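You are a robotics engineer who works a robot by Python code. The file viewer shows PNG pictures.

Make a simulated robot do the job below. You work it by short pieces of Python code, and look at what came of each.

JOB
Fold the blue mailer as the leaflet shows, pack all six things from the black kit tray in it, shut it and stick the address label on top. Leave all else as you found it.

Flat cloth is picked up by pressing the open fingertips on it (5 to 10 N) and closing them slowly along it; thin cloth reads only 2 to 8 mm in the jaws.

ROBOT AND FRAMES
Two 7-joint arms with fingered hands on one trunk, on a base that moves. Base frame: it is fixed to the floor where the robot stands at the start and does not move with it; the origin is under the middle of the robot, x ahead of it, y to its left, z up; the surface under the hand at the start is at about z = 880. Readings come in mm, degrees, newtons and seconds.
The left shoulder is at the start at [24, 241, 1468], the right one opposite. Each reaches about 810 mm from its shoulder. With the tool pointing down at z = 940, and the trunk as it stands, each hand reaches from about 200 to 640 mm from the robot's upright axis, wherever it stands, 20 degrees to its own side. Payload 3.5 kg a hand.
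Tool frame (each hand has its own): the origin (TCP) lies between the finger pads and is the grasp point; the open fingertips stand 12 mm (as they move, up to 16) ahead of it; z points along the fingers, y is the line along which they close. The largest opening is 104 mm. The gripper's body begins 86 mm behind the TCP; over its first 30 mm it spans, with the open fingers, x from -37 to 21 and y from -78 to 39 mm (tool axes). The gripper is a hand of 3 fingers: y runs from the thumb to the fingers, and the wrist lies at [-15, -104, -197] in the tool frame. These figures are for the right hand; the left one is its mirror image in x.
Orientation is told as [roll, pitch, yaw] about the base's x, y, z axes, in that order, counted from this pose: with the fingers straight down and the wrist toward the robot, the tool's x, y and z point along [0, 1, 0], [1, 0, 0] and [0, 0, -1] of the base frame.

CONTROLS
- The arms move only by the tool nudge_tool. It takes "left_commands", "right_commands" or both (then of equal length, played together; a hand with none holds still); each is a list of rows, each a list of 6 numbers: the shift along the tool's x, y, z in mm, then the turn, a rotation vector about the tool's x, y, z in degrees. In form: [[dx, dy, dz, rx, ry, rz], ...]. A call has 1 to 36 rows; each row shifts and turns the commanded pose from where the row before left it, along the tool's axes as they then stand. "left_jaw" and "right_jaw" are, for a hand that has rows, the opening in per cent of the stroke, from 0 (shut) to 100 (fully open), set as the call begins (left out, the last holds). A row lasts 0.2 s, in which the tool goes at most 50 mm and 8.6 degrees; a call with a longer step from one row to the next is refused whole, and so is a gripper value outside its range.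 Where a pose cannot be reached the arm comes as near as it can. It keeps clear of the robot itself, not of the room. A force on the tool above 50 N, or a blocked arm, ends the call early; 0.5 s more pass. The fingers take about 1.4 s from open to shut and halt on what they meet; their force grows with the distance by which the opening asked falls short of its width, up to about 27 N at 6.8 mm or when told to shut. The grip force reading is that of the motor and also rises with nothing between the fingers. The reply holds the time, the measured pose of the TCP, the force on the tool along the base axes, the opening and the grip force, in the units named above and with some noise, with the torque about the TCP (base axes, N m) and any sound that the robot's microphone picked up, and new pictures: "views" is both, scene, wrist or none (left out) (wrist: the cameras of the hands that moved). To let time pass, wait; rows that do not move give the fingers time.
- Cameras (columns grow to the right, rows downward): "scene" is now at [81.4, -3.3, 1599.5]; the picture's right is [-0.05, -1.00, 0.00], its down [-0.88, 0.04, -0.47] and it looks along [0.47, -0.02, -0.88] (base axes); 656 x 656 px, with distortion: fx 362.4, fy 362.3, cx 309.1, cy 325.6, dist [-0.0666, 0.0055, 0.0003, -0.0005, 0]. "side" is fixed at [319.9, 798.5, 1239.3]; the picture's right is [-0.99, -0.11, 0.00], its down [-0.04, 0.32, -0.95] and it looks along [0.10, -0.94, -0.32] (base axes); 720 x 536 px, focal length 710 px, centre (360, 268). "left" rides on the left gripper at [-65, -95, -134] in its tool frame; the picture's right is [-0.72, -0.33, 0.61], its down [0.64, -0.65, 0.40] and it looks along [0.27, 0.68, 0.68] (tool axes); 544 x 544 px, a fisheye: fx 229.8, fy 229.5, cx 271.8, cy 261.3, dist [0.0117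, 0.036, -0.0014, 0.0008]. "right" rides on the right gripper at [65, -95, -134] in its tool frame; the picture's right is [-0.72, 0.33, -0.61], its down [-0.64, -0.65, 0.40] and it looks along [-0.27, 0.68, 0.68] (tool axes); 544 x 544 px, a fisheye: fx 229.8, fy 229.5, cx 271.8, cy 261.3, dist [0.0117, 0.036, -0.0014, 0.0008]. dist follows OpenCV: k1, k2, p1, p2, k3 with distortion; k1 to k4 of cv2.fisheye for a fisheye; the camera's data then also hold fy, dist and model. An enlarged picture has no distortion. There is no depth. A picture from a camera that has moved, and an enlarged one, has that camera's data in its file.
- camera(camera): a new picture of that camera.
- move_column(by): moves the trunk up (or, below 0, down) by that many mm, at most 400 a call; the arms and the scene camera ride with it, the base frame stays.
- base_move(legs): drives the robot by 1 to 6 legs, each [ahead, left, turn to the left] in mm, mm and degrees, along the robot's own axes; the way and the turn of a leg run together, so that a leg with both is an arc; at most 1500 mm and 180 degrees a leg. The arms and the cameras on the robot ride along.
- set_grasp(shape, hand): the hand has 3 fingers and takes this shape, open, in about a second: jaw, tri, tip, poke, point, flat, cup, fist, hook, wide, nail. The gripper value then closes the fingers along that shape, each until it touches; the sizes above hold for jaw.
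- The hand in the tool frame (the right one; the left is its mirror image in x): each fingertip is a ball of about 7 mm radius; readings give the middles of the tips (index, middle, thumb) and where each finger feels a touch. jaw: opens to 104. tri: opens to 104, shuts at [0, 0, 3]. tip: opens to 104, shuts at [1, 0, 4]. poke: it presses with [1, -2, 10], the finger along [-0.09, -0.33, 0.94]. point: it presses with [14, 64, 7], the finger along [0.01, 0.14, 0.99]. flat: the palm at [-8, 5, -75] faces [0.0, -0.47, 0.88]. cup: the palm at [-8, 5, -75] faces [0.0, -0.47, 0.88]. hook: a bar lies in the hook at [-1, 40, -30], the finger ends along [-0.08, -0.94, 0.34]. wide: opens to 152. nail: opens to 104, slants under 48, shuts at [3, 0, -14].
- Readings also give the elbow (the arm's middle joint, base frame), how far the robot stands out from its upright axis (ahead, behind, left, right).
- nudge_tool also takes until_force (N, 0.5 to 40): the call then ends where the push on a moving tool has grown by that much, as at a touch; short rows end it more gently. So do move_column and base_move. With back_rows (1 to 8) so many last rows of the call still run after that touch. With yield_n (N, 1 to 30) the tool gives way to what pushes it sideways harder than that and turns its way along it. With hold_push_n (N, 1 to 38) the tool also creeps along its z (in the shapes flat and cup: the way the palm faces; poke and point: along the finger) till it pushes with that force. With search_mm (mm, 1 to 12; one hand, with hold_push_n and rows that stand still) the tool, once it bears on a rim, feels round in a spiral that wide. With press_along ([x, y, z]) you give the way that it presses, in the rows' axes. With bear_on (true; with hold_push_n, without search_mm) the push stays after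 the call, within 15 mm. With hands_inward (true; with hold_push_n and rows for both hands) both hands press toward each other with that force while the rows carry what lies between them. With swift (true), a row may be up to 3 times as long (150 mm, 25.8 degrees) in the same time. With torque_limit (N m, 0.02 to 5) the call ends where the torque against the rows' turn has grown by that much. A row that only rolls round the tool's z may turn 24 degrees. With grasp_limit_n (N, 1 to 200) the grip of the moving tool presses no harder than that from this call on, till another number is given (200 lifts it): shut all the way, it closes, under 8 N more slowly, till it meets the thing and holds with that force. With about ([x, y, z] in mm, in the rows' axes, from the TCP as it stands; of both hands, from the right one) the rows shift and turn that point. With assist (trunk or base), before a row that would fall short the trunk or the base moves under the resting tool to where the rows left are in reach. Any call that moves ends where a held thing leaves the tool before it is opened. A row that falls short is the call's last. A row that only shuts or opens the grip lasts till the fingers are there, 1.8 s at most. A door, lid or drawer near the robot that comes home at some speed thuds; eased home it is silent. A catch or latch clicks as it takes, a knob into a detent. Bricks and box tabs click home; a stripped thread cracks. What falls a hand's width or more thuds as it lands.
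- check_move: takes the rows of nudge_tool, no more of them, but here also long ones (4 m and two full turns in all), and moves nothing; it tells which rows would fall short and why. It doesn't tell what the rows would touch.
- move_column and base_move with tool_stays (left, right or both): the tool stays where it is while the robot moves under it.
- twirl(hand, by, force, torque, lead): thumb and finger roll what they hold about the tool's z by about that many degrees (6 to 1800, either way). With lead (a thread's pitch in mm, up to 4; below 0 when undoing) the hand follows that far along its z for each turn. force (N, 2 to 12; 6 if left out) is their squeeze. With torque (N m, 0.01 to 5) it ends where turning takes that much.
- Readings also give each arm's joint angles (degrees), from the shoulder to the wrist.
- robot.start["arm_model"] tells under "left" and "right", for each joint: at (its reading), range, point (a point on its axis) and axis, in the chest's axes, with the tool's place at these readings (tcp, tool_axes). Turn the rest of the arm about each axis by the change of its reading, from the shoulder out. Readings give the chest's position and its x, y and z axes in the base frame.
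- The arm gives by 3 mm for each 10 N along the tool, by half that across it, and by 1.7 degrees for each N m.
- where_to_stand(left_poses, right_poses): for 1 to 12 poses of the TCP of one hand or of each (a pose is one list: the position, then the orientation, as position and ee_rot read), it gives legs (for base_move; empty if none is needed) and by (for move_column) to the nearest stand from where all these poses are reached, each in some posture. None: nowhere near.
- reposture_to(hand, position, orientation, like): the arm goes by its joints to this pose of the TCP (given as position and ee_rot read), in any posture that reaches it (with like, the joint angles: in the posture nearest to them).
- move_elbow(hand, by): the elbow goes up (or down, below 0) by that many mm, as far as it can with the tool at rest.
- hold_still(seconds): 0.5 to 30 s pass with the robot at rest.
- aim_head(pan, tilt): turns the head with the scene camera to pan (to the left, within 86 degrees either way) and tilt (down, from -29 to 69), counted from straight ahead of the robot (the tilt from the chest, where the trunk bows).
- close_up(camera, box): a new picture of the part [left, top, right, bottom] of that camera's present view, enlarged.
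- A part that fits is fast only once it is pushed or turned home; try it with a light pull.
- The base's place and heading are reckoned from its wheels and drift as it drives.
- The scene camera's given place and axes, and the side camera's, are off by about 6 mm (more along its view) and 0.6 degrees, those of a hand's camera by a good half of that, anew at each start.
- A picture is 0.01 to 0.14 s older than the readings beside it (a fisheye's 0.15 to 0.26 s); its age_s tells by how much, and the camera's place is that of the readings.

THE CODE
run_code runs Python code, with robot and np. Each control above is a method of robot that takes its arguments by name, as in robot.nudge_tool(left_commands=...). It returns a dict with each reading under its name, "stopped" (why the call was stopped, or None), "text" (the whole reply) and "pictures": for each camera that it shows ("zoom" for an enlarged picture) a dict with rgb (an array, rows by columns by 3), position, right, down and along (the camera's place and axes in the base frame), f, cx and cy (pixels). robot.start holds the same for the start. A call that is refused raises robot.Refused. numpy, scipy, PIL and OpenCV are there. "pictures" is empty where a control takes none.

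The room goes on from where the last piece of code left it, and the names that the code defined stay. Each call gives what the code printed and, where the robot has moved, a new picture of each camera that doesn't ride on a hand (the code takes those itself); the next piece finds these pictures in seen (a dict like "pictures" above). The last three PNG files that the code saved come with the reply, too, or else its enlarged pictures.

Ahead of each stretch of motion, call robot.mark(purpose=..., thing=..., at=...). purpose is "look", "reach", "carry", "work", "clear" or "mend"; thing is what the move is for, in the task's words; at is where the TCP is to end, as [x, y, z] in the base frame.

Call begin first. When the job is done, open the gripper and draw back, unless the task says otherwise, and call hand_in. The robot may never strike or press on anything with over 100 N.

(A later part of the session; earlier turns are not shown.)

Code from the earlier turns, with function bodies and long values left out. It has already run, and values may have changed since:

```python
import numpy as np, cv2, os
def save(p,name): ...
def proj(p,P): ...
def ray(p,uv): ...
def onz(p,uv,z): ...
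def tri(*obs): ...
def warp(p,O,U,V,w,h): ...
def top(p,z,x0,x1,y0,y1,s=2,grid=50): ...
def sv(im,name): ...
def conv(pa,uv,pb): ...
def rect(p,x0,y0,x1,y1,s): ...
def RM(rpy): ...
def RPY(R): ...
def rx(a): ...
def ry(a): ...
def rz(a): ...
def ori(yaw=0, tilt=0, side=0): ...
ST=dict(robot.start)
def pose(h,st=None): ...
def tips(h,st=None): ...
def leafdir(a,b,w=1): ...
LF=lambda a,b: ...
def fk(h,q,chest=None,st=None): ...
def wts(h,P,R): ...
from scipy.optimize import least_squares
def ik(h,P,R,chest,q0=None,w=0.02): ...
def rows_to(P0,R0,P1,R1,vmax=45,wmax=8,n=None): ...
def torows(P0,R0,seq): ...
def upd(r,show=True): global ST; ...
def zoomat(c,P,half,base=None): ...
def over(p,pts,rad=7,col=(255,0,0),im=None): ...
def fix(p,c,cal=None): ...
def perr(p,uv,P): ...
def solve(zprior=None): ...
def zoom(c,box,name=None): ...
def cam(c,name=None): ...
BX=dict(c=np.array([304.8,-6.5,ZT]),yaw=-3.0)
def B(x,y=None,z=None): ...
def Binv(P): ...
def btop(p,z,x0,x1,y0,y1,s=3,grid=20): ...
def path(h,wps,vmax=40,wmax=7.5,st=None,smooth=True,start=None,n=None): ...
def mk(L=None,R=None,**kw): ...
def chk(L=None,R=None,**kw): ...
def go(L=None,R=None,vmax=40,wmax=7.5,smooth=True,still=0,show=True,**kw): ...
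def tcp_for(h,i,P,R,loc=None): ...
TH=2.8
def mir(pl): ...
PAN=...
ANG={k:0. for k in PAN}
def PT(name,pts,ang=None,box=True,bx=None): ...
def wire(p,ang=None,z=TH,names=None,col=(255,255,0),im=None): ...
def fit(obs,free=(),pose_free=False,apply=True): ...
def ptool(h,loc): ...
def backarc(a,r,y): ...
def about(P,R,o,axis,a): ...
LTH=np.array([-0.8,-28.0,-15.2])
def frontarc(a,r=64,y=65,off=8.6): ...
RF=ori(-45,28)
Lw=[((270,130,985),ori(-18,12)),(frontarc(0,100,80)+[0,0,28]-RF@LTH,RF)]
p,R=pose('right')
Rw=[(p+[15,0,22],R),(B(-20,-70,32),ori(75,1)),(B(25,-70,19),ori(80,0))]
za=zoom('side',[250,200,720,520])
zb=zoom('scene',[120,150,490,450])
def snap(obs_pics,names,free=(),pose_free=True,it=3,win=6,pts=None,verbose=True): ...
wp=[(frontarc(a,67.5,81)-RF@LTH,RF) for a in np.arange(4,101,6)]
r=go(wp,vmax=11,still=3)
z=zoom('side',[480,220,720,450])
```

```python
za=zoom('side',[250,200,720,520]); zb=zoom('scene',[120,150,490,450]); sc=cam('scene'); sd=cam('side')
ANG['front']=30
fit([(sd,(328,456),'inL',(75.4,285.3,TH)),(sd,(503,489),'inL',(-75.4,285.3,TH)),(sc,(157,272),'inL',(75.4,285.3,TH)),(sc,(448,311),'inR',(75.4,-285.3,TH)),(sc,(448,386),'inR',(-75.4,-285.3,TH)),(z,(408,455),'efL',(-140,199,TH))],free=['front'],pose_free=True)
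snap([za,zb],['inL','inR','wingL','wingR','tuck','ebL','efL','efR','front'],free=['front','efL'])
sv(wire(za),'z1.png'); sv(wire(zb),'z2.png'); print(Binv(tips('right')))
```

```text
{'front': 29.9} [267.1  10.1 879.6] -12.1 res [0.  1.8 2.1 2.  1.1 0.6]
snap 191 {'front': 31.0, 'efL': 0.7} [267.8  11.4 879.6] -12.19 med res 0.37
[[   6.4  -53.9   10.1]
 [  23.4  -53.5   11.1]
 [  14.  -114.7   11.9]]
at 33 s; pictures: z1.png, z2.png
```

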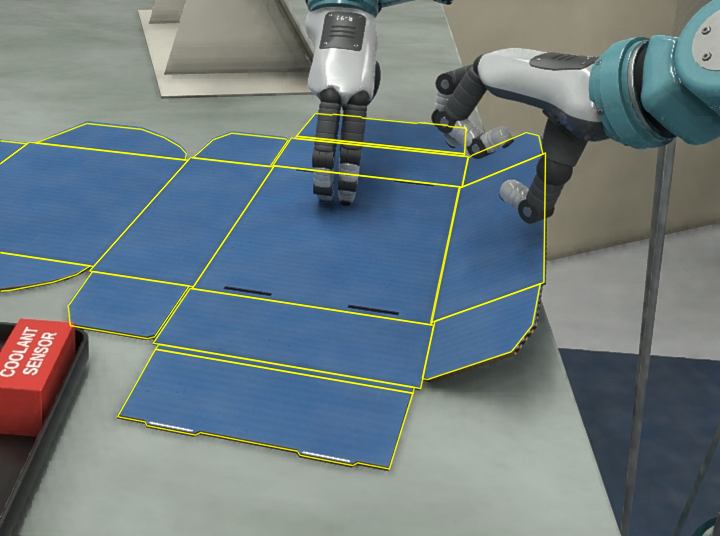

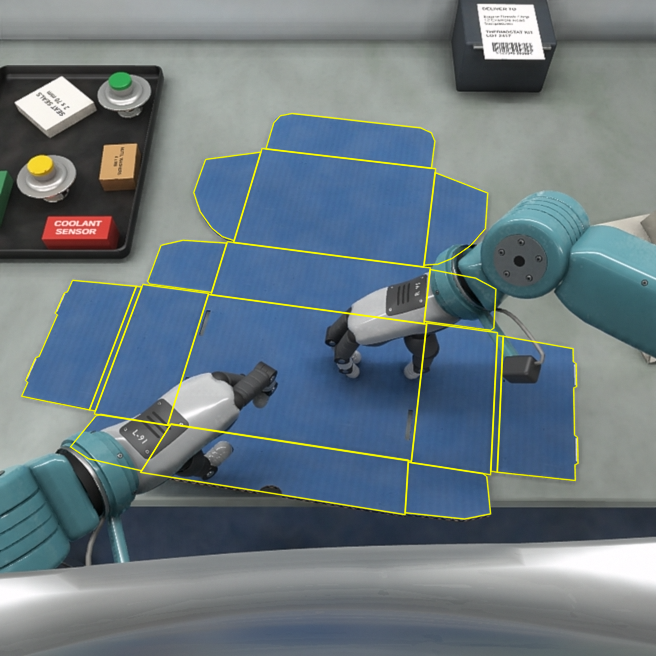

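```python
def thumbwp(P,R): return (np.array(P)-R@LTH,R)
tL=Binv(tips('left'))[2]; print(tL)
Lw=[thumbwp(B(-150,56,68),RF),thumbwp(B(-170,60,50),RF),thumbwp(B(-166,60,28),RF),thumbwp(frontarc(26,66,57),RF)]
p,R=pose('right')
Rw=[(p+[0,3,14],R),(B(30,-45,30),ori(79,0)),(B(45,-15,19),ori(78,0))]
chk(Lw,Rw,vmax=18)
robot.mark(purpose='mend',thing='take the blue mailer front wall again, with a wider hold on the floor panel',at=list(map(float,Lw[-1][0])))
r=go(Lw,Rw,vmax=18,right_jaw=100)
robot.mark(purpose='work',thing='hold the blue mailer floor panel down',at=list(map(float,B(45,-15,13))))
r=upd(robot.nudge_tool(right_commands=[[0.,0,2,0,0,0]]+[[0.]*6]*3,hold_push_n=22,bear_on=True)); print(r.get('right_touch'),r['right_fingertips'],r.get('left_touch'))
z=zoom('side',[420,220,720,450]); sv(over(z,tips('left'),im=wire(z)),'z1.png'); print(Binv(tips('left')))
```

```text
[-122.1   47.8   70.3]
7 rows; every row is in reach
left fingertips at the last pose, as now bent (base frame): [[172.0, 61.0, 926.0], [149.0, 98.0, 941.0], [138.0, 95.0, 902.0]]
right fingertips at the last pose, as now bent (base frame): [[306.0, 17.0, 889.0], [323.0, 13.0, 889.0], [299.0, -44.0, 890.0]]
t 35.1 stopped: None
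  L [160.4  75.6 899.7] [  0.2 -27.9 -45. ] F [-1.  -0.8  0.1] w 41.1 g 0.1 elb [-112.  435. 1106.]
  R [305.3 -13.  894.6] [ 0.4 -0.2 78.2] F [-0.6  0.2  3.7] w 96.4 g 0.1 elb [ 104. -315. 1124.]
   ["left joints allow a turn about the tool's z of: [100.0, -60.0]", "right joints allow a turn about the tool's z of: [110.0, -60.0]", 'right_touch: [-, [-10.9, 62.4, 12.0], -]']
t 36.5 stopped: None
  L [160.   75.4 900.8] [  0.4 -27.9 -45.1] F [-0.5  1.   0.1] w 41.1 g 0.2 elb [-112.  435. 1106.]
  R [305.7 -12.  892.3] [-0.1 -1.6 78.4] F [-3.7 -5.  21.5] w 94.8 g 0.0 elb [ 100. -317. 1120.]
[None, [-9.1, 60.0, 11.2], [0.9, -60.0, 7.4]] [[5.7, 59.1, 2.9], [-11.0, 57.6, 2.6], [0.6, -59.4, 1.3]] None
[[-104.7   29.2   45.8]
 [-135.4   61.4   60.6]
 [-145.7   56.3   20.9]]
at 37 s; pictures: scene, side, z1.png
```

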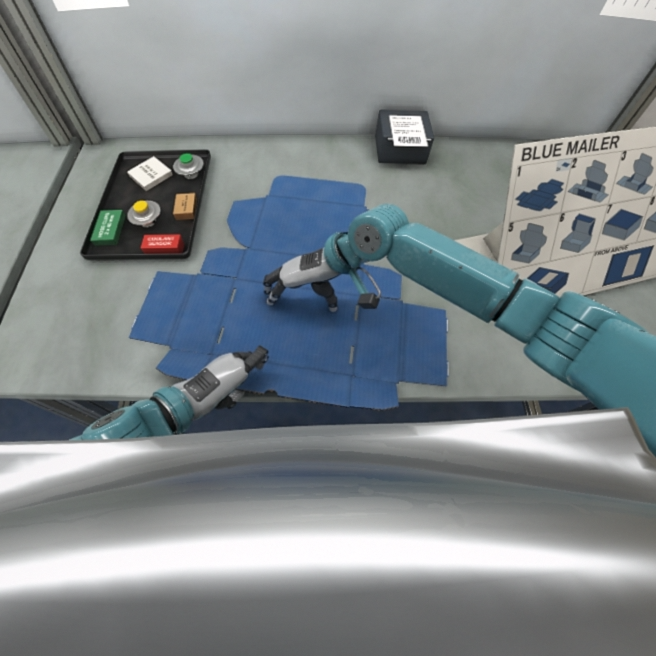

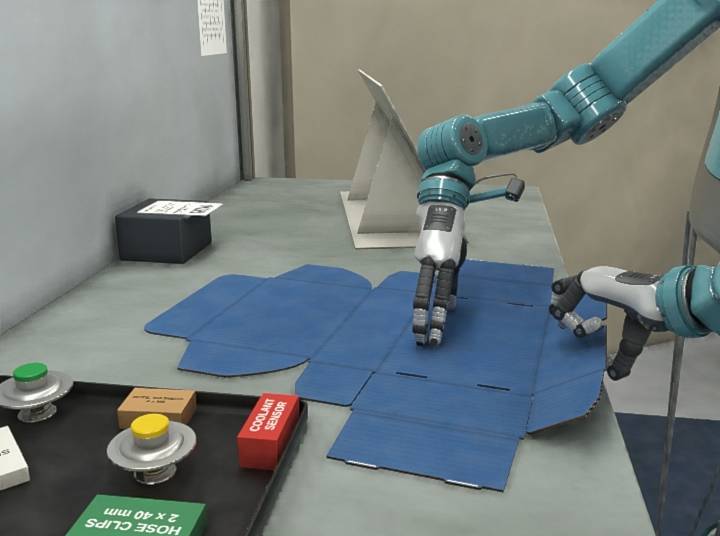

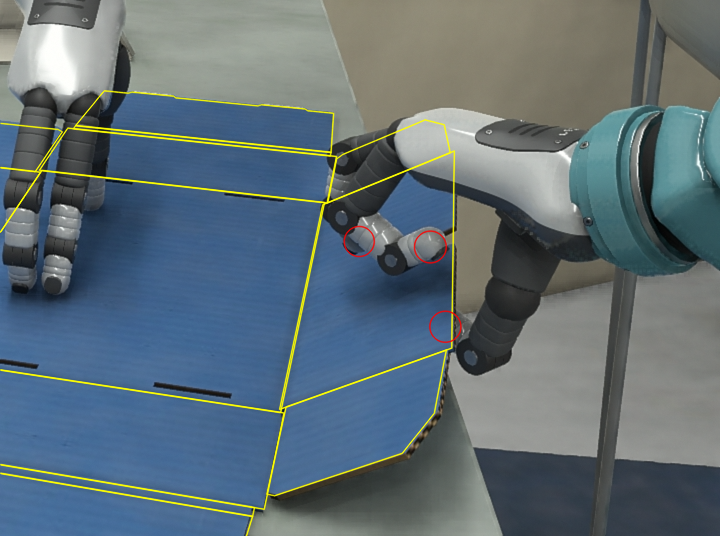

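```python
wp=[thumbwp(frontarc(a,np.interp(a,[26,40,60],[66,64,61]),57),RF) for a in np.arange(33,76,7)]
robot.mark(purpose='work',thing='fold up the blue mailer front wall',at=list(map(float,wp[-1][0])))
r=go(wp,vmax=11,still=3); print(r['left_moment'],Binv(tips('left')))
z=zoom('side',[420,220,720,450]); sv(over(z,tips('left'),im=wire(z,{'front':75})),'z1.png')
```

```text
t 39.3 stopped: None
  L [199.   66.4 936.9] [ -0.4 -27.9 -44.7] F [-3.9  2.3 -3.4] w 42.3 g 0.1 elb [ -62.  442. 1114.]
  R [307.2 -12.3 892.5] [-0.2 -1.6 78.2] F [-1.1 -4.2 21.3] w 94.4 g 0.1 elb [ 102. -317. 1120.]
   ["left joints allow a turn about the tool's z of: [290.0, -60.0]", 'left_touch: [-, -, [2.2, -23.4, -8.7]]', 'right_touch: [-, [-9.0, 63.2, 11.2], [3.0, -62.5, 7.6]]']
[-0.06, -0.03, -0.01] [[ -64.5   28.9   81.9]
 [ -95.1   61.2   96.5]
 [-106.7   55.7   57.5]]
at 40 s; pictures: scene, side, z1.png
```

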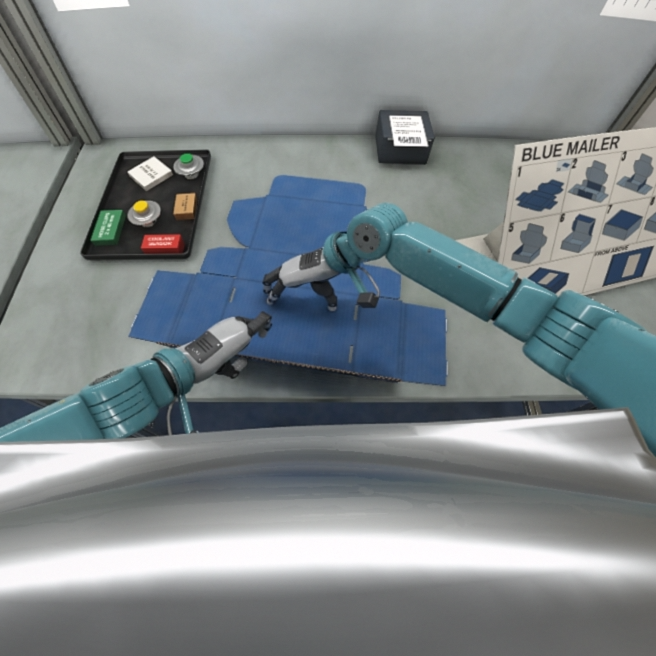

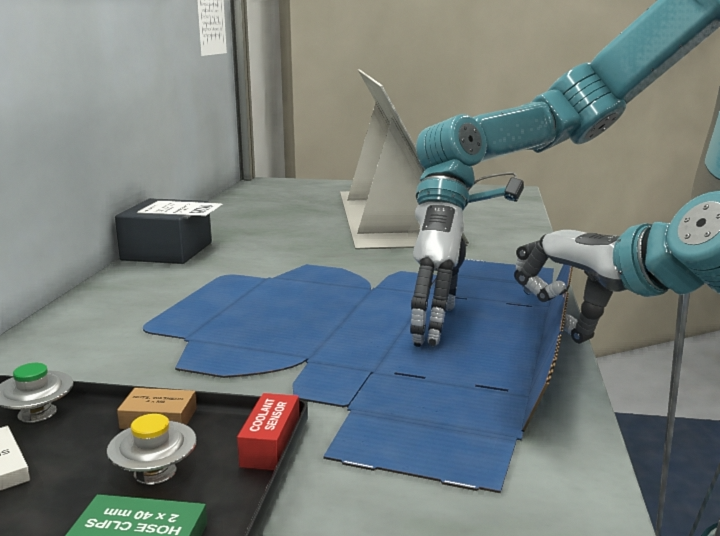

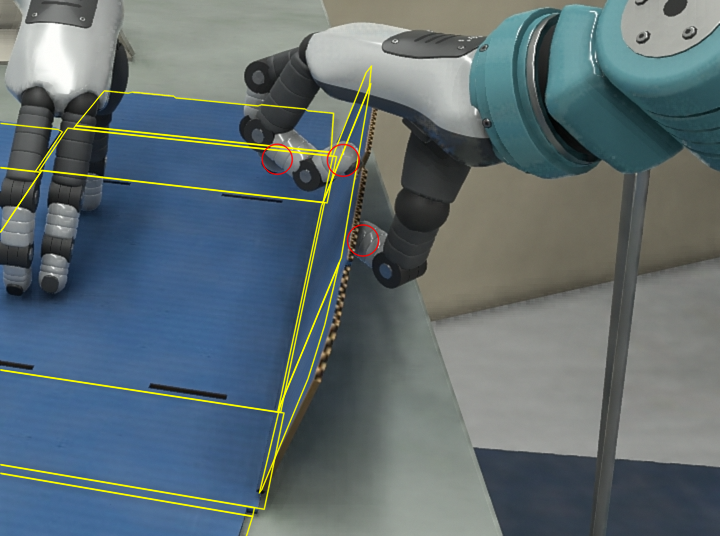

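```python
za=zoom('side',[250,200,720,520]); zb=zoom('scene',[120,150,490,450])
snap([za,zb],['inL','inR','wingL','wingR','tuck','ebL'])
wp=[thumbwp(frontarc(a,61,56),RF) for a in np.arange(81,122,8)]
robot.mark(purpose='work',thing='fold up the blue mailer front wall',at=list(map(float,wp[-1][0])))
r=go(wp,vmax=11,still=2); print(r['left_moment'],Binv(tips('left')))
zA=zoom('side',[420,220,720,450]); sv(over(zA,tips('left'),im=wire(zA,{'front':116})),'z1.png')
wp=[thumbwp(frontarc(a,61,56),RF) for a in (105,90,75)]
r=go(wp,vmax=14,still=2)
zB=zoom('side',[420,220,720,450]); sv(over(zB,tips('left'),im=wire(zB,{'front':90})),'z2.png')
```

```text
snap 139 {} [269.7  12.9 879.6] -12.36 med res 0.46
t 44.0 stopped: None
  L [246.5  58.1 940. ] [  0.4 -28.  -45. ] F [-3.9  0.3 -0.4] w 41.9 g 0.0 elb [ -20.  431. 1114.]
  R [307.5 -10.6 891.7] [-0.2 -1.5 78. ] F [-0.1 -1.7 20.6] w 95.1 g 0.0 elb [ 102. -314. 1124.]
   ["left joints allow a turn about the tool's z of: [290.0, -70.0]", 'left_touch: [-, -, [-0.3, -22.4, -6.8]]', 'right_touch: [-, [-8.7, 62.3, 10.6], [2.6, -63.3, 8.0]]']
[0.01, 0.03, 0.07] [[-18.2  28.7  85. ]
 [-49.   60.8  99.7]
 [-61.1  53.8  61.4]]
t 46.5 stopped: None
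  L [206.2  67.5 936.9] [  0.  -28.3 -45.4] F [0.  0.4 0. ] w 41.3 g 0.0 elb [ -62.  442. 1115.]
  R [307.6 -10.9 892. ] [-0.2 -1.8 78.2] F [ 0.3 -1.9 21.8] w 95.3 g 0.1 elb [ 102. -315. 1119.]
   ["left joints allow a turn about the tool's z of: [280.0, -70.0]", 'right_touch: [-, [-9.5, 62.6, 12.2], [2.8, -62.8, 8.0]]']
at 47 s; pictures: scene, side, z1.png, z2.png
```

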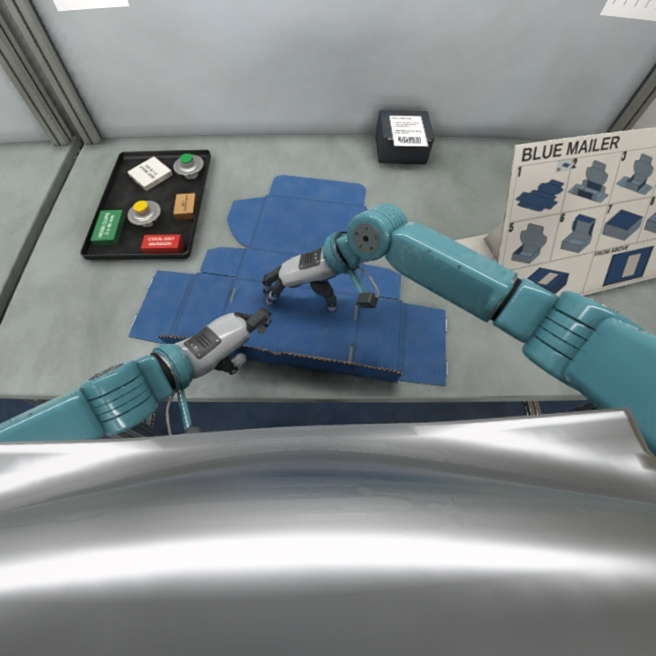

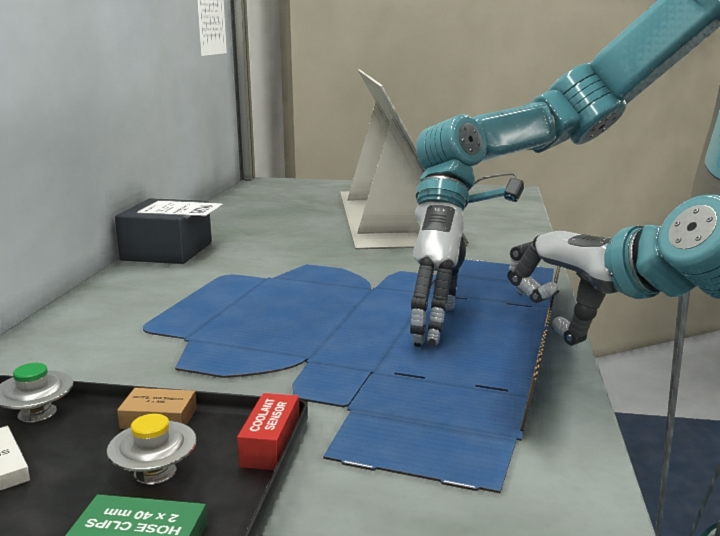

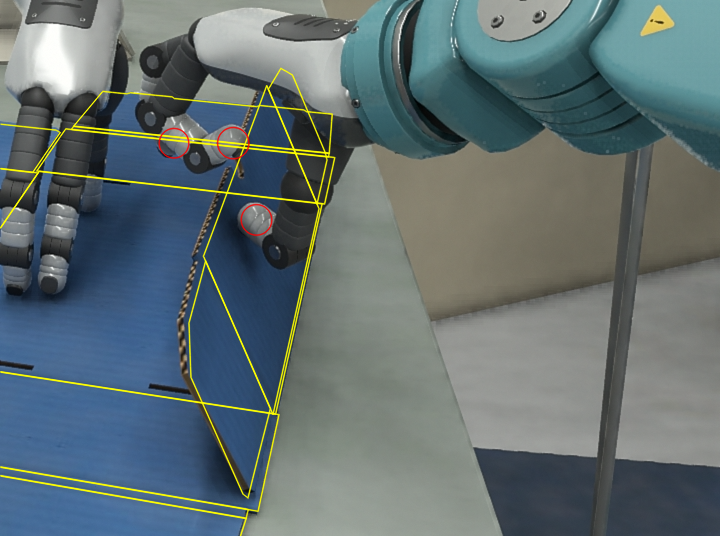

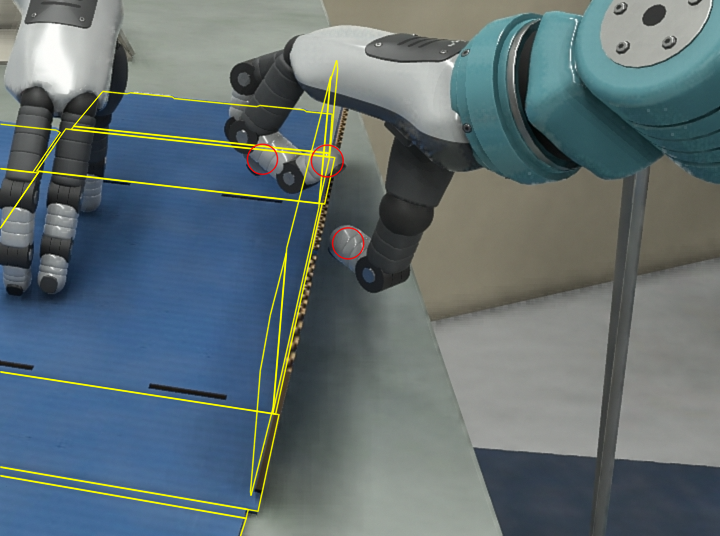

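```python
fit([(zA,(183,376),'efL',(-140,199,TH/2)),(zA,(180,320),'efL',(-152,175,TH/2))],free=['front'],apply=False)
fit([(zB,(292,372),'efL',(-140,199,TH/2)),(zB,(345,109),'efR',(-152,-175,TH/2))],free=['front'])
zb=zoom('scene',[140,290,460,420]); sv(wire(zb),'z1.png')
zl=cam('left'); sv(wire(zl),'z2.png')
```

```text
{'front': 119.7} [269.7  12.9 879.6] -12.36 res [1.3 2.1]
{'front': 81.0} [269.7  12.9 879.6] -12.36 res [ 2.  27.1]
at 49 s; pictures: z1.png, z2.png
```

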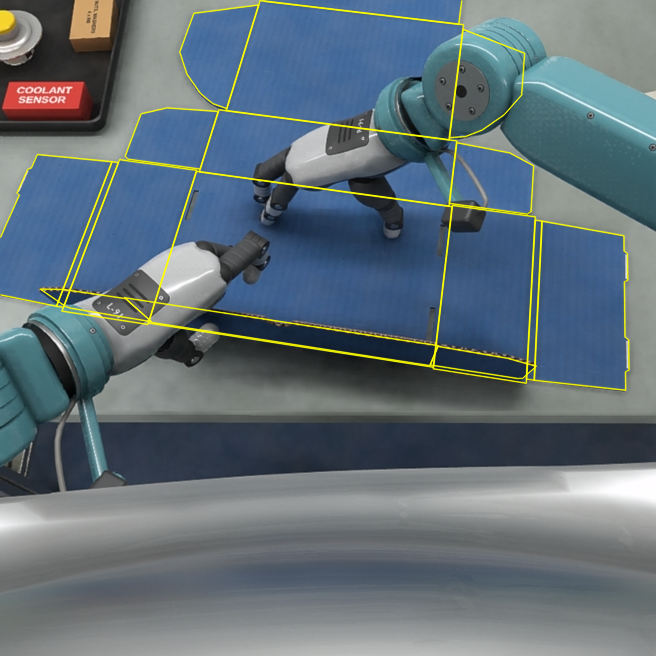

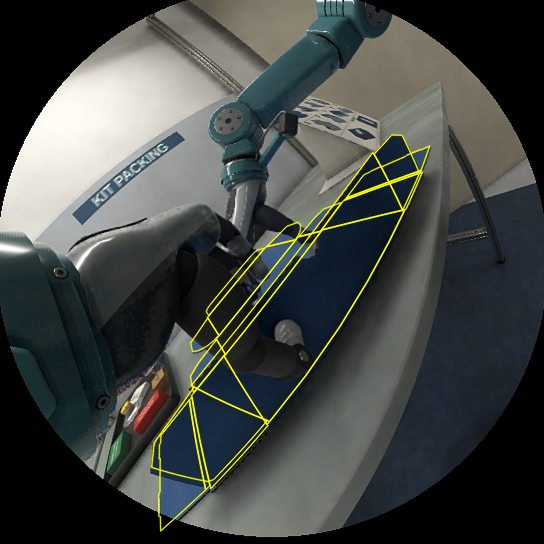

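```python
wp=[thumbwp(frontarc(a,61,56),RF) for a in (88,100,111,120,127,131)]
robot.mark(purpose='work',thing='overfold the blue mailer front wall',at=list(map(float,wp[-1][0])))
r=go(wp,vmax=14,still=1); print(Binv(tips('left')))
zA=zoom('side',[420,220,720,450]); sv(over(zA,tips('left'),im=wire(zA,{'front':130})),'z1.png')
wp=[thumbwp(frontarc(a,rr,56),RF) for a,rr in ((116,62),(100,66),(84,72),(80,92))]
robot.mark(purpose='clear',thing='blue mailer front wall',at=list(map(float,wp[-1][0])))
r=go(wp,vmax=18)
zB=zoom('side',[420,220,720,450]); sv(over(zB,tips('left'),im=wire(zB,{'front':88})),'z2.png')
```

```text
t 51.0 stopped: None
  L [256.3  55.2 931.1] [ -0.4 -28.  -44.7] F [-4.8 -0.7  1.1] w 41.8 g 0.1 elb [ -16.  426. 1110.]
  R [307.7 -10.4 891.8] [-0.3 -1.4 78.1] F [ 1.4 -0.1 20.3] w 93.4 g 0.1 elb [ 101. -317. 1122.]
   ["left joints allow a turn about the tool's z of: [290.0, -70.0]", 'left_touch: [-, -, [1.8, -23.1, -6.7]]', 'right_touch: [-, [-8.9, 61.7, 10.9], [3.1, -63.2, 8.1]]']
[[ -7.8  28.2  76.1]
 [-38.5  60.4  90.7]
 [-50.8  54.   50.4]]
t 52.8 stopped: None
  L [204.5  68.7 971.4] [  0.1 -27.6 -44.9] F [-0.6 -0.4  0.2] w 42.0 g 0.0 elb [ -48.  453. 1129.]
  R [307.8 -10.4 891.9] [-0.2 -1.5 78. ] F [ 0.4 -2.  21.1] w 93.9 g 0.1 elb [ 101. -317. 1122.]
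   ["left joints allow a turn about the tool's z of: [250.0, -60.0]", 'right_touch: [-, [-8.5, 62.4, 11.0], [4.8, -63.4, 7.8]]']
at 53 s; pictures: scene, side, z1.png, z2.png
```

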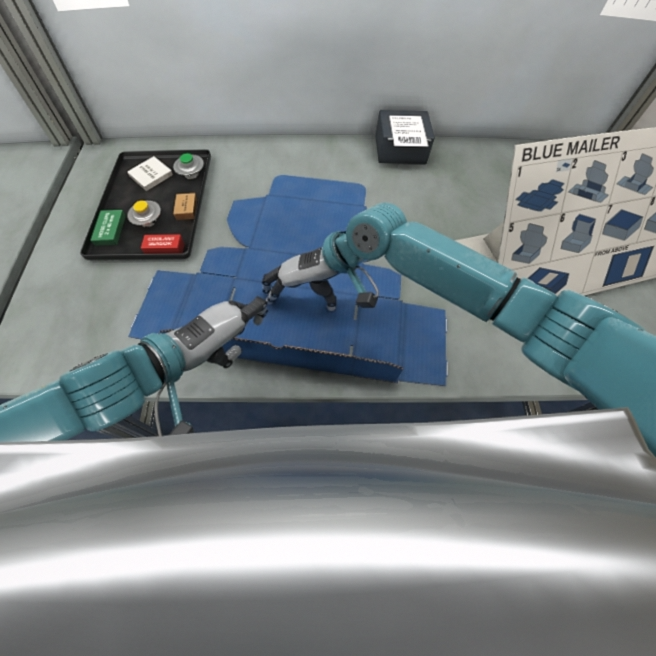

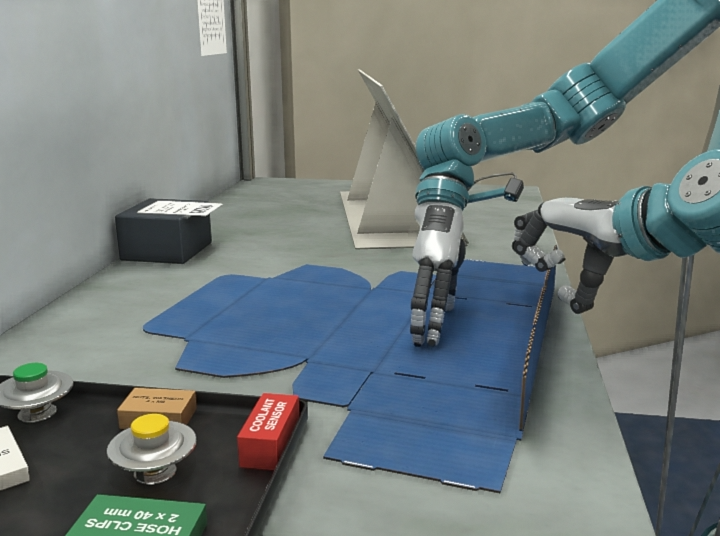

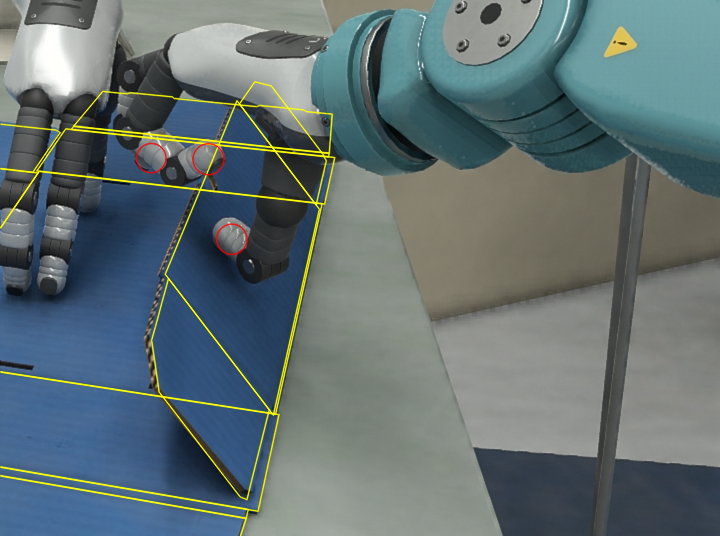

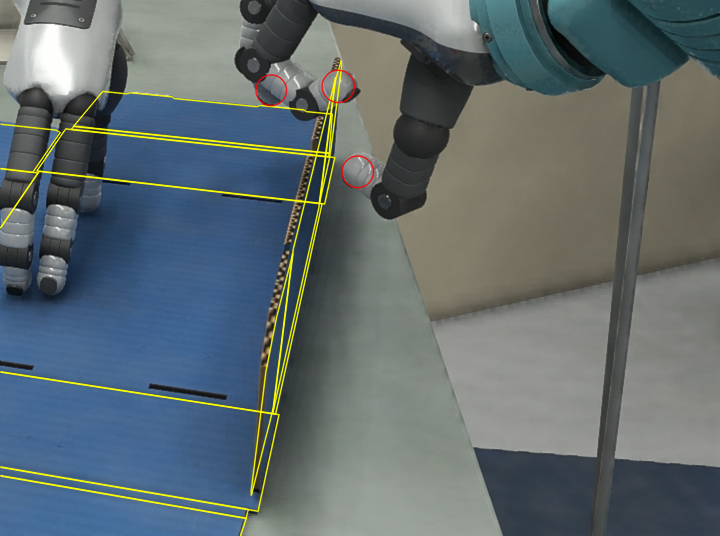

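```python
fit([(zA,(152,387),'efL',(-140,199,TH/2)),(zA,(148,338),'efL',(-152,175,TH/2))],free=['front'],apply=False)
fit([(zB,(263,368),'efL',(-140,199,TH/2)),(zB,(337,60),'efR',(-152,-175,TH/2))],free=['front'])
def frame(zdir,ydir):
    z=np.array(zdir,float); z/=np.linalg.norm(z); y=np.array(ydir,float); y-=z*(y@z); y/=np.linalg.norm(y); return np.c_[np.cross(y,z),y,z]
def scoopL(rho,slope=15,yaw=-3):
    r,s=np.radians(rho),np.radians(slope)
    return rz(yaw)@rx(slope)@frame([0,-1,0],[np.sin(r),0,-np.cos(r)])
print(scoopL(0)[:,2],ST['left_joint angles'],ST['chest position'])
q0=None
for rho in (90,70,50,30,10,0):
    R=scoopL(rho); P=np.array([428,145,892.])-R@[5,58,3]
    q0,e,pts=ik('left',P,R,ST['chest position'],q0); print(rho,RPY(R),q0,round(e,1),'elbow',pts[3],'wrist',pts[5], wts('left',P,R))
```

```text
{'front': 132.1} [269.7  12.9 879.6] -12.36 res [2.9 1.4]
{'front': 90.6} [269.7  12.9 879.6] -12.36 res [1.1 0.2]
[-0.1 -1.  -0.3] [11.4, 49.5, -57.3, 129.1, -4.4, -30.8, 41.5] [-118.2, 0.1, 1338.2]
90 [-75.   0.  -3.] [ 40.   31.1 -74.7  43.    4.6  46.1 124. ] 0.1 elbow [  73.1  373.  1125.6] wrist [276.  349.2 934.2] legs: [] by: -200.0
70 [-74.1  19.3   2.4] [ 49.7  40.5 -89.4  63.1   6.6  26.  147. ] 0.0 elbow [  83.4  414.8 1168.9] wrist [281.6 334.4 988.3] legs: [] by: -100.0
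50 [-70.7  38.4   9.3] [  70.9   39.3 -117.6   69.3   15.5   19.5  171. ] 0.0 elbow [ 128.3  412.2 1232.8] wrist [ 306.   320.  1037.2] legs: [] by: -100.0
30 [-61.8  56.8  21.1] [  88.    29.3 -146.    73.    49.6   20.9  171. ] 23.0 elbow [ 169.5  374.6 1292.2] wrist [ 317.7  302.3 1065.9] legs: [] by: -100.0
10 [-32.9  72.   52.7] [  92.1   28.6 -146.    81.6   66.8    8.9  171. ] 70.7 elbow [ 173.7  371.2 1311.3] wrist [ 305.1  271.2 1085.3] legs: [] by: -200.0
0 [ 0. 75. 87.] [  94.    27.3 -146.    84.1   76.8    3.6  171. ] 92.5 elbow [ 177.3  365.  1320.4] wrist [ 304.   255.2 1096.3] legs: [[75.0, 0.0, 0.0]] by: -100.0
at 56 s; pictures: scene, side
```

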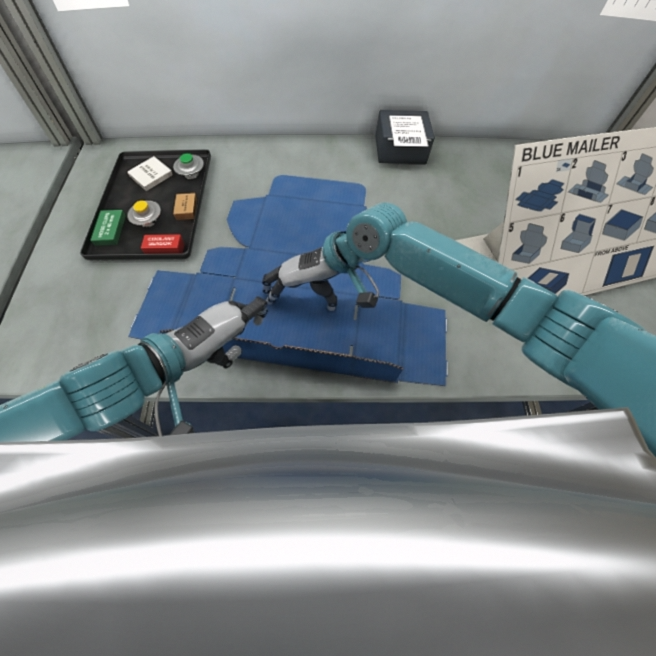

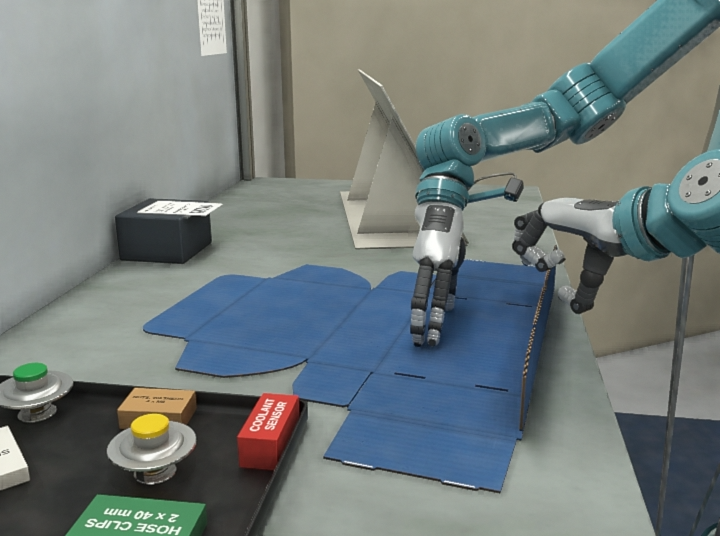

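```python
RS=scoopL(62,22)
Lw=[((235,130,1015),ori(-50,35,0)),((340,235,1020),RS)]
p,R=pose('right')
RH=ori(90+BX['yaw']-2,0.5,-5)
Rw=[(p+[-3,0,17],R),(B(-30,-15,28),RH),(B(-46,-15,19),RH)]
c=mk(Lw,Rw); t=robot.check_move(**c)['text']; print(len(c['left_commands']),t)
print(np.array([q[0] for q in path('left',Lw)]).round())
```

```text
18 every row is in reach
left fingertips at the last pose, as now bent (base frame): [[364.0, 251.0, 1013.0], [334.0, 282.0, 1031.0], [314.0, 245.0, 1038.0]]
right fingertips at the last pose, as now bent (base frame): [[228.0, 64.0, 883.0], [244.0, 59.0, 884.0], [205.0, -50.0, 888.0]]
[[ 218.   98.  994.]
 [ 231.  123. 1013.]
 [ 241.  137. 1015.]
 [ 250.  149. 1016.]
 [ 259.  160. 1017.]
 [ 268.  170. 1017.]
 [ 277.  180. 1018.]
 [ 285.  189. 1018.]
 [ 294.  198. 1019.]
 [ 301.  205. 1019.]
 [ 308.  212. 1019.]
 [ 315.  218. 1020.]
 [ 321.  223. 1020.]
 [ 326.  227. 1020.]
 [ 331.  231. 1020.]
 [ 335.  233. 1020.]
 [ 338.  235. 1020.]
 [ 340.  235. 1020.]]
at 58 s; pictures: scene, side
```

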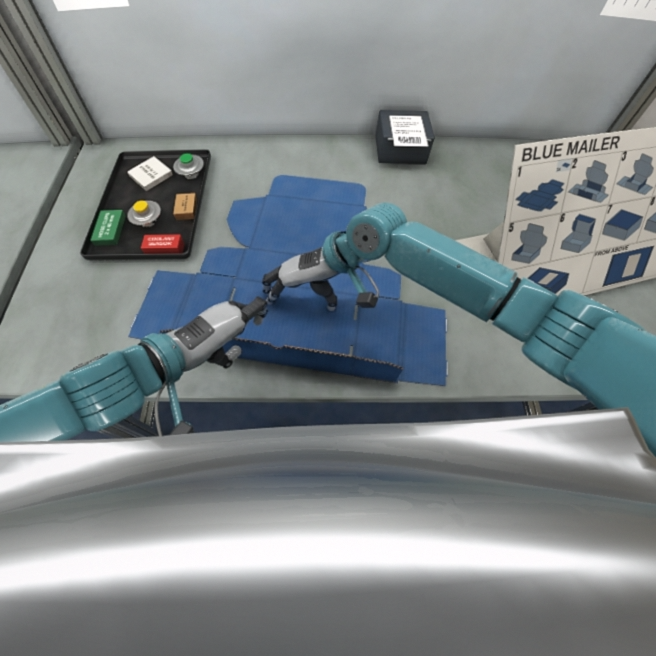

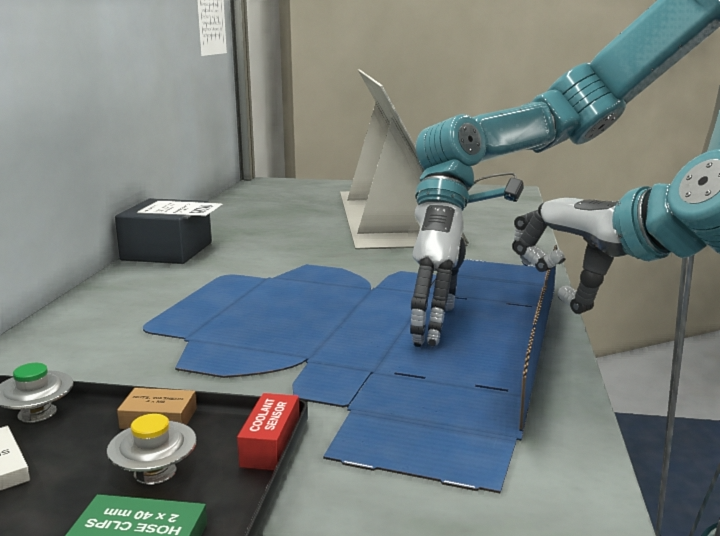

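```python
import re,json
def _q(h,row):
    t=robot.check_move(**{h+'_commands':[row]})['text']
    return np.array(json.loads(re.search(h+r' fingertips at the last pose.*?: (\[\[.*?\]\])',t).group(1)))
def cmdpose(h):
    T0=_q(h,[0.]*6); D=[]
    for i in range(3):
        row=[0.]*6; row[i]=1000.; D.append((_q(h,row)-T0).mean(0)/1000)
    U,_,Vt=np.linalg.svd(np.array(D).T); R=U@Vt
    P=(T0-np.array(ST[h+'_fingertips'])@R.T).mean(0)
    return P,R
def mk(L=None,R=None,**kw):
    S={h:cmdpose(h) for h,w in (('left',L),('right',R)) if w is not None}
    n=max(len(path(h,w,start=S[h],**kw)) for h,w in (('left',L),('right',R)) if w is not None); out={}
    for h,w in (('left',L),('right',R)):
        if w is not None: out[h+'_commands']=torows(*S[h],path(h,w,n=n,start=S[h],**kw))
    return out
for h in ('left','right'):
    P,R=cmdpose(h); print(h,P,RPY(R),pose(h)[0],ST[h+'_ee_rot'])
chk(Lw,Rw)
```

```text
left [203.4  68.8 970.5] [  0.2 -27.8 -45. ] [204.5  68.7 971.4] [0.1, -27.6, -44.9]
right [305.4 -13.4 880.6] [ 0.3  0.1 78. ] [307.8 -10.4 891.9] [-0.2, -1.5, 78.0]
18 rows; every row is in reach
left fingertips at the last pose, as now bent (base frame): [[365.0, 251.0, 1014.0], [335.0, 282.0, 1032.0], [315.0, 245.0, 1039.0]]
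right fingertips at the last pose, as now bent (base frame): [[231.0, 67.0, 895.0], [247.0, 62.0, 895.0], [207.0, -47.0, 897.0]]
at 62 s; pictures: scene, side
```

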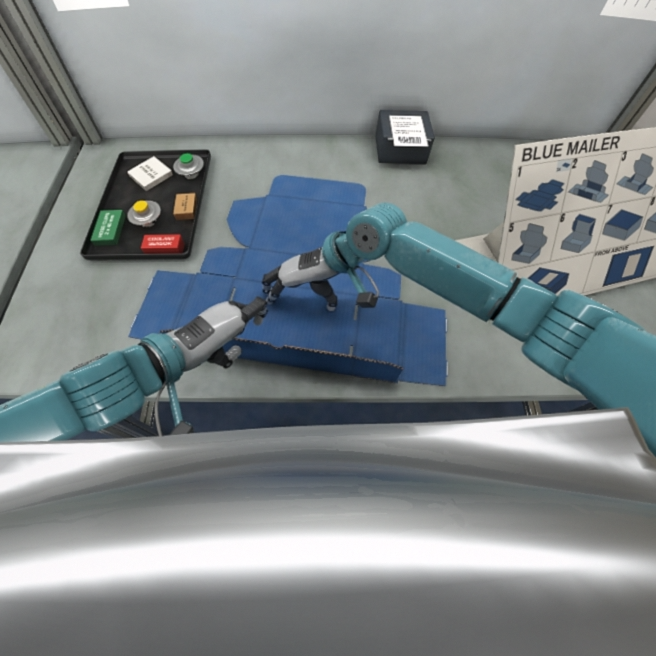

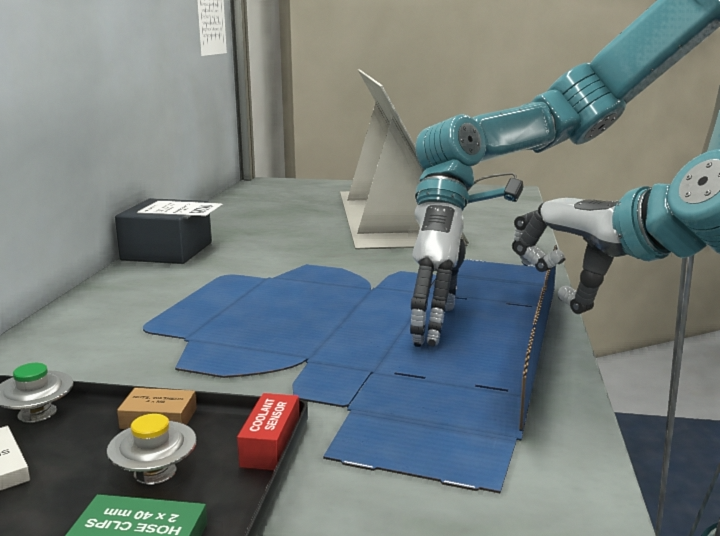

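```python
CMD={}
_cmdpose=cmdpose
def cmdpose(h):
    if h not in CMD: CMD[h]=_cmdpose(h)
    return CMD[h]
_upd=upd
def upd(r,show=True,keep=()):
    for h in list(CMD):
        if h not in keep: del CMD[h]
    return _upd(r,show)
def go(L=None,R=None,vmax=40,wmax=7.5,smooth=True,still=0,show=True,check=False,**kw):
    c=mk(L,R,vmax=vmax,wmax=wmax,smooth=smooth)
    if check:
        t=robot.check_move(**c)['text']
        if 'every row is in reach' not in t: raise RuntimeError(t)
    for k in c: c[k]+=[[0.]*6]*still
    r=upd(robot.nudge_tool(**c,**kw),show)
    plain=r['stopped'] is None and not any(k in kw for k in('hold_push_n','yield_n','assist')) and 'short' not in r['text']
    for h,w in (('left',L),('right',R)):
        if w is not None and plain: CMD[h]=(np.array(w[-1][0],float),w[-1][1])
    ex=[l for l in r['text'].split('\n') if not any(l.startswith(s) for s in ('time','left_','right_','trunk','robot x','stands','chest','head','stopped')) and 'joints allow' not in l]
    ex+=[l for l in r['text'].split('\n') if '_touch' in l]
    if ex and show: print('  ',ex)
    return r
robot.mark(purpose='reach',thing='blue mailer lid wing (left hand) and floor panel (right hand)',at=[340,235,1020])
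r=go(Lw,Rw)
r=upd(robot.set_grasp(shape='point',hand='left'),False); print(r['left_fingertips'])
robot.mark(purpose='work',thing='hold the blue mailer floor panel down',at=list(map(float,B(-46,-15,13))))
r=upd(robot.nudge_tool(right_commands=[[0.,0,3,0,0,0]]+[[0.]*6]*3,hold_push_n=15)); print(r.get('right_touch'),r['right_fingertips'])
z=zoomat('side',pose('left')[0]+[0,40,0],190); sv(over(z,tips('left')),'z1.png')
z=zoomat('scene',pose('left')[0]+[0,40,0],90); sv(over(z,tips('left')),'z2.png')
```

```text
t 67.2 stopped: None
  L [ 342.7  236.5 1020.6] [-65.3  25.6   8.3] F [-0.5  0.7  0. ] w 42.0 g 0.1 elb [  71.  491. 1326.]
  R [221.3   8.6 897.8] [-5.2 -0.4 76. ] F [-0.2  0.  -0.2] w 103.8 g 0.1 elb [  55. -336. 1094.]
[[-13.6, 67.6, -1.6], [10.2, -7.9, -50.8], [-17.8, 33.4, -27.1]]
t 70.1 stopped: None
  L [ 340.7  235.2 1020. ] [-65.3  25.7   8.3] F [0.2 0.1 0.6] w 0.0 g 0.1 elb [  75.  494. 1329.]
  R [223.8   9.7 892.2] [-5.4 -1.6 75.9] F [-2.2 -3.4 15.6] w 102.4 g 0.0 elb [  53. -340. 1091.]
[None, [-7.0, 59.9, 12.0], [0.4, -59.8, 6.8]] [[5.7, 59.1, 2.9], [-11.4, 57.4, 4.3], [0.5, -59.6, 0.7]]
at 70 s; pictures: scene, side, z1.png, z2.png
```

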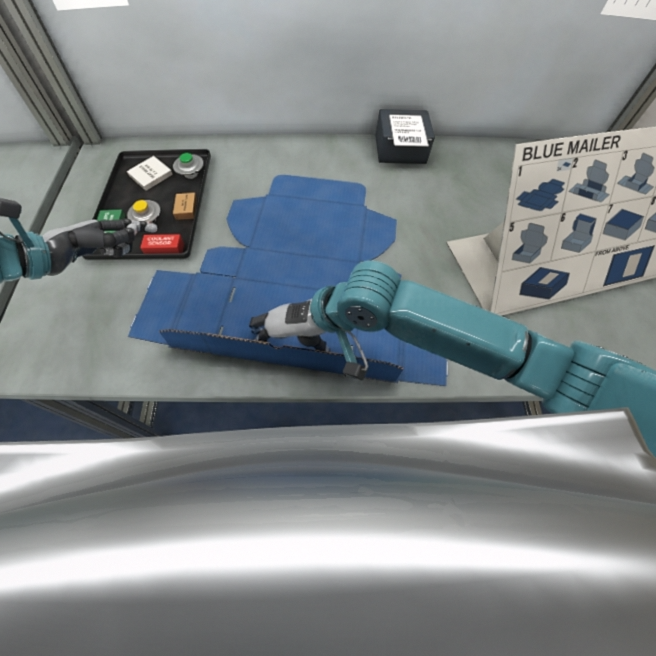

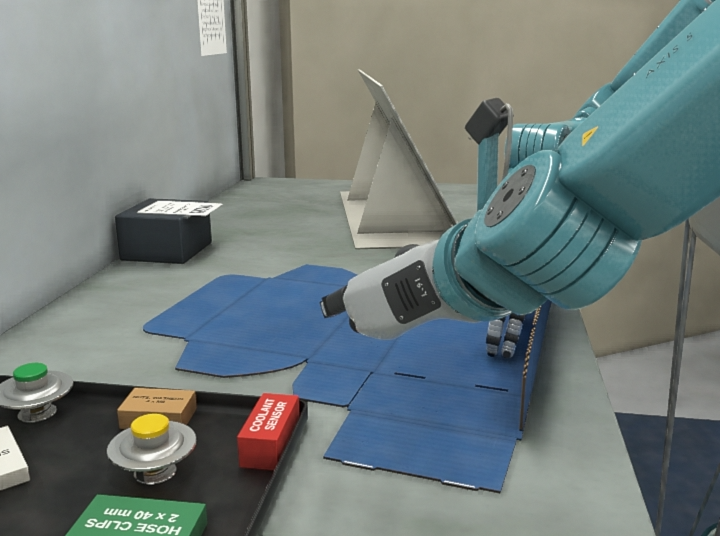

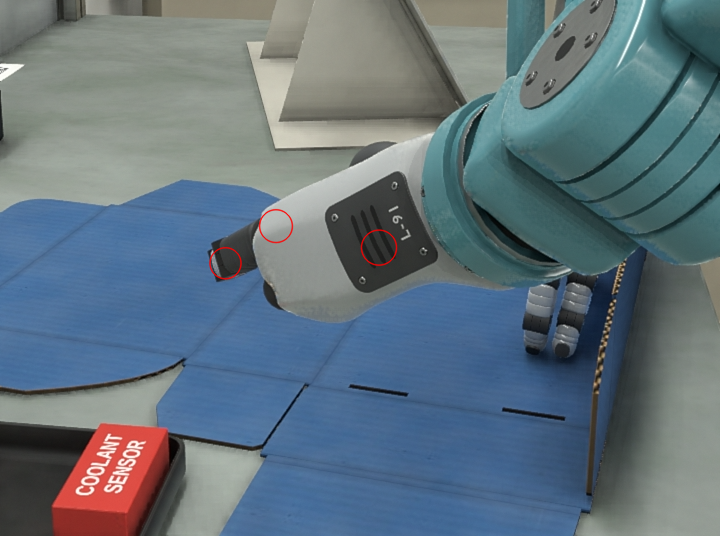

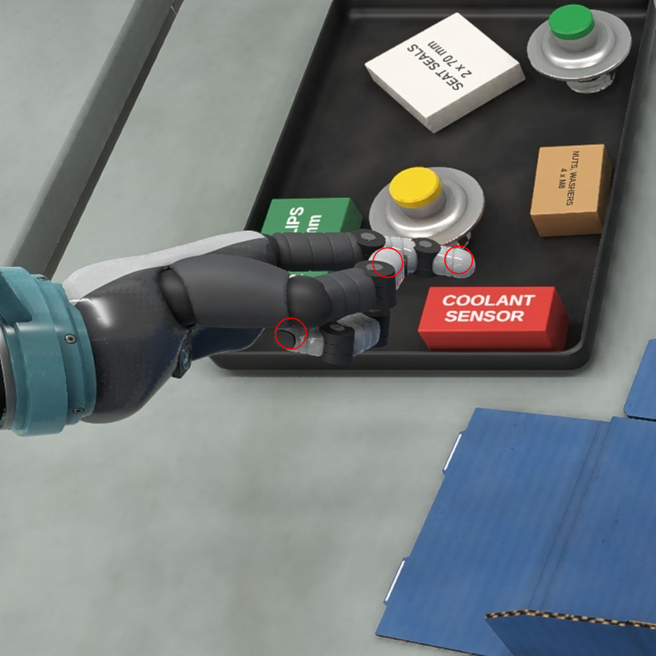

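```python
robot.mark(purpose='mend',thing='hold the blue mailer floor panel with two finger pads',at=list(map(float,B(-52,-10,12))))
RH=ori(90+BX['yaw'],0,0)
r=go(R=[(B(-52,-10,28),RH)],vmax=14,show=False)
r=upd(robot.set_grasp(shape='tip',hand='right'),False,keep=('right',)); print(r['right_fingertips'])
r=upd(robot.set_grasp(shape='jaw',hand='left'),False,keep=('right',)); print(r['left_fingertips'])
r=go(R=[(B(-52,-10,14),RH),(B(-52,-10,6),RH)],vmax=7,still=1); print(r['right_fingertips'])
za=zoom('side',[250,200,720,520]); zb=zoom('scene',[120,150,490,450])
snap([za,zb],['inL','inR','wingL','wingR','tuck','ebL'])
```

```text
[[1.1, 57.8, 2.6], [-8.9, -2.8, -44.1], [-0.4, -59.5, 2.4]]
[[-6.0, 58.5, 2.3], [11.4, 49.9, 4.9], [-1.0, -53.7, 3.0]]
t 74.4 stopped: None
  L [ 342.3  236.5 1020.1] [-65.3  25.7   8.3] F [ 0.  -0.4  0.2] w 102.5 g 0.0 elb [  75.  494. 1329.]
  R [218.1  15.1 890.2] [-0.1 -0.2 77.7] F [-0.9 -0.1  9.3] w 104.1 g 0.0 elb [  63. -326. 1095.]
   ['right_touch: [[-0.5, 57.9, 8.3], -, [-0.6, -60.7, 7.4]]']
[[0.3, 58.4, 2.6], [-8.5, -4.9, -47.4], [0.4, -59.4, 1.4]]
snap 130 {} [269.8  13.  879.6] -12.35 med res 0.42
at 74 s; pictures: scene, side, 280_zoom.png, 281_zoom.png
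```

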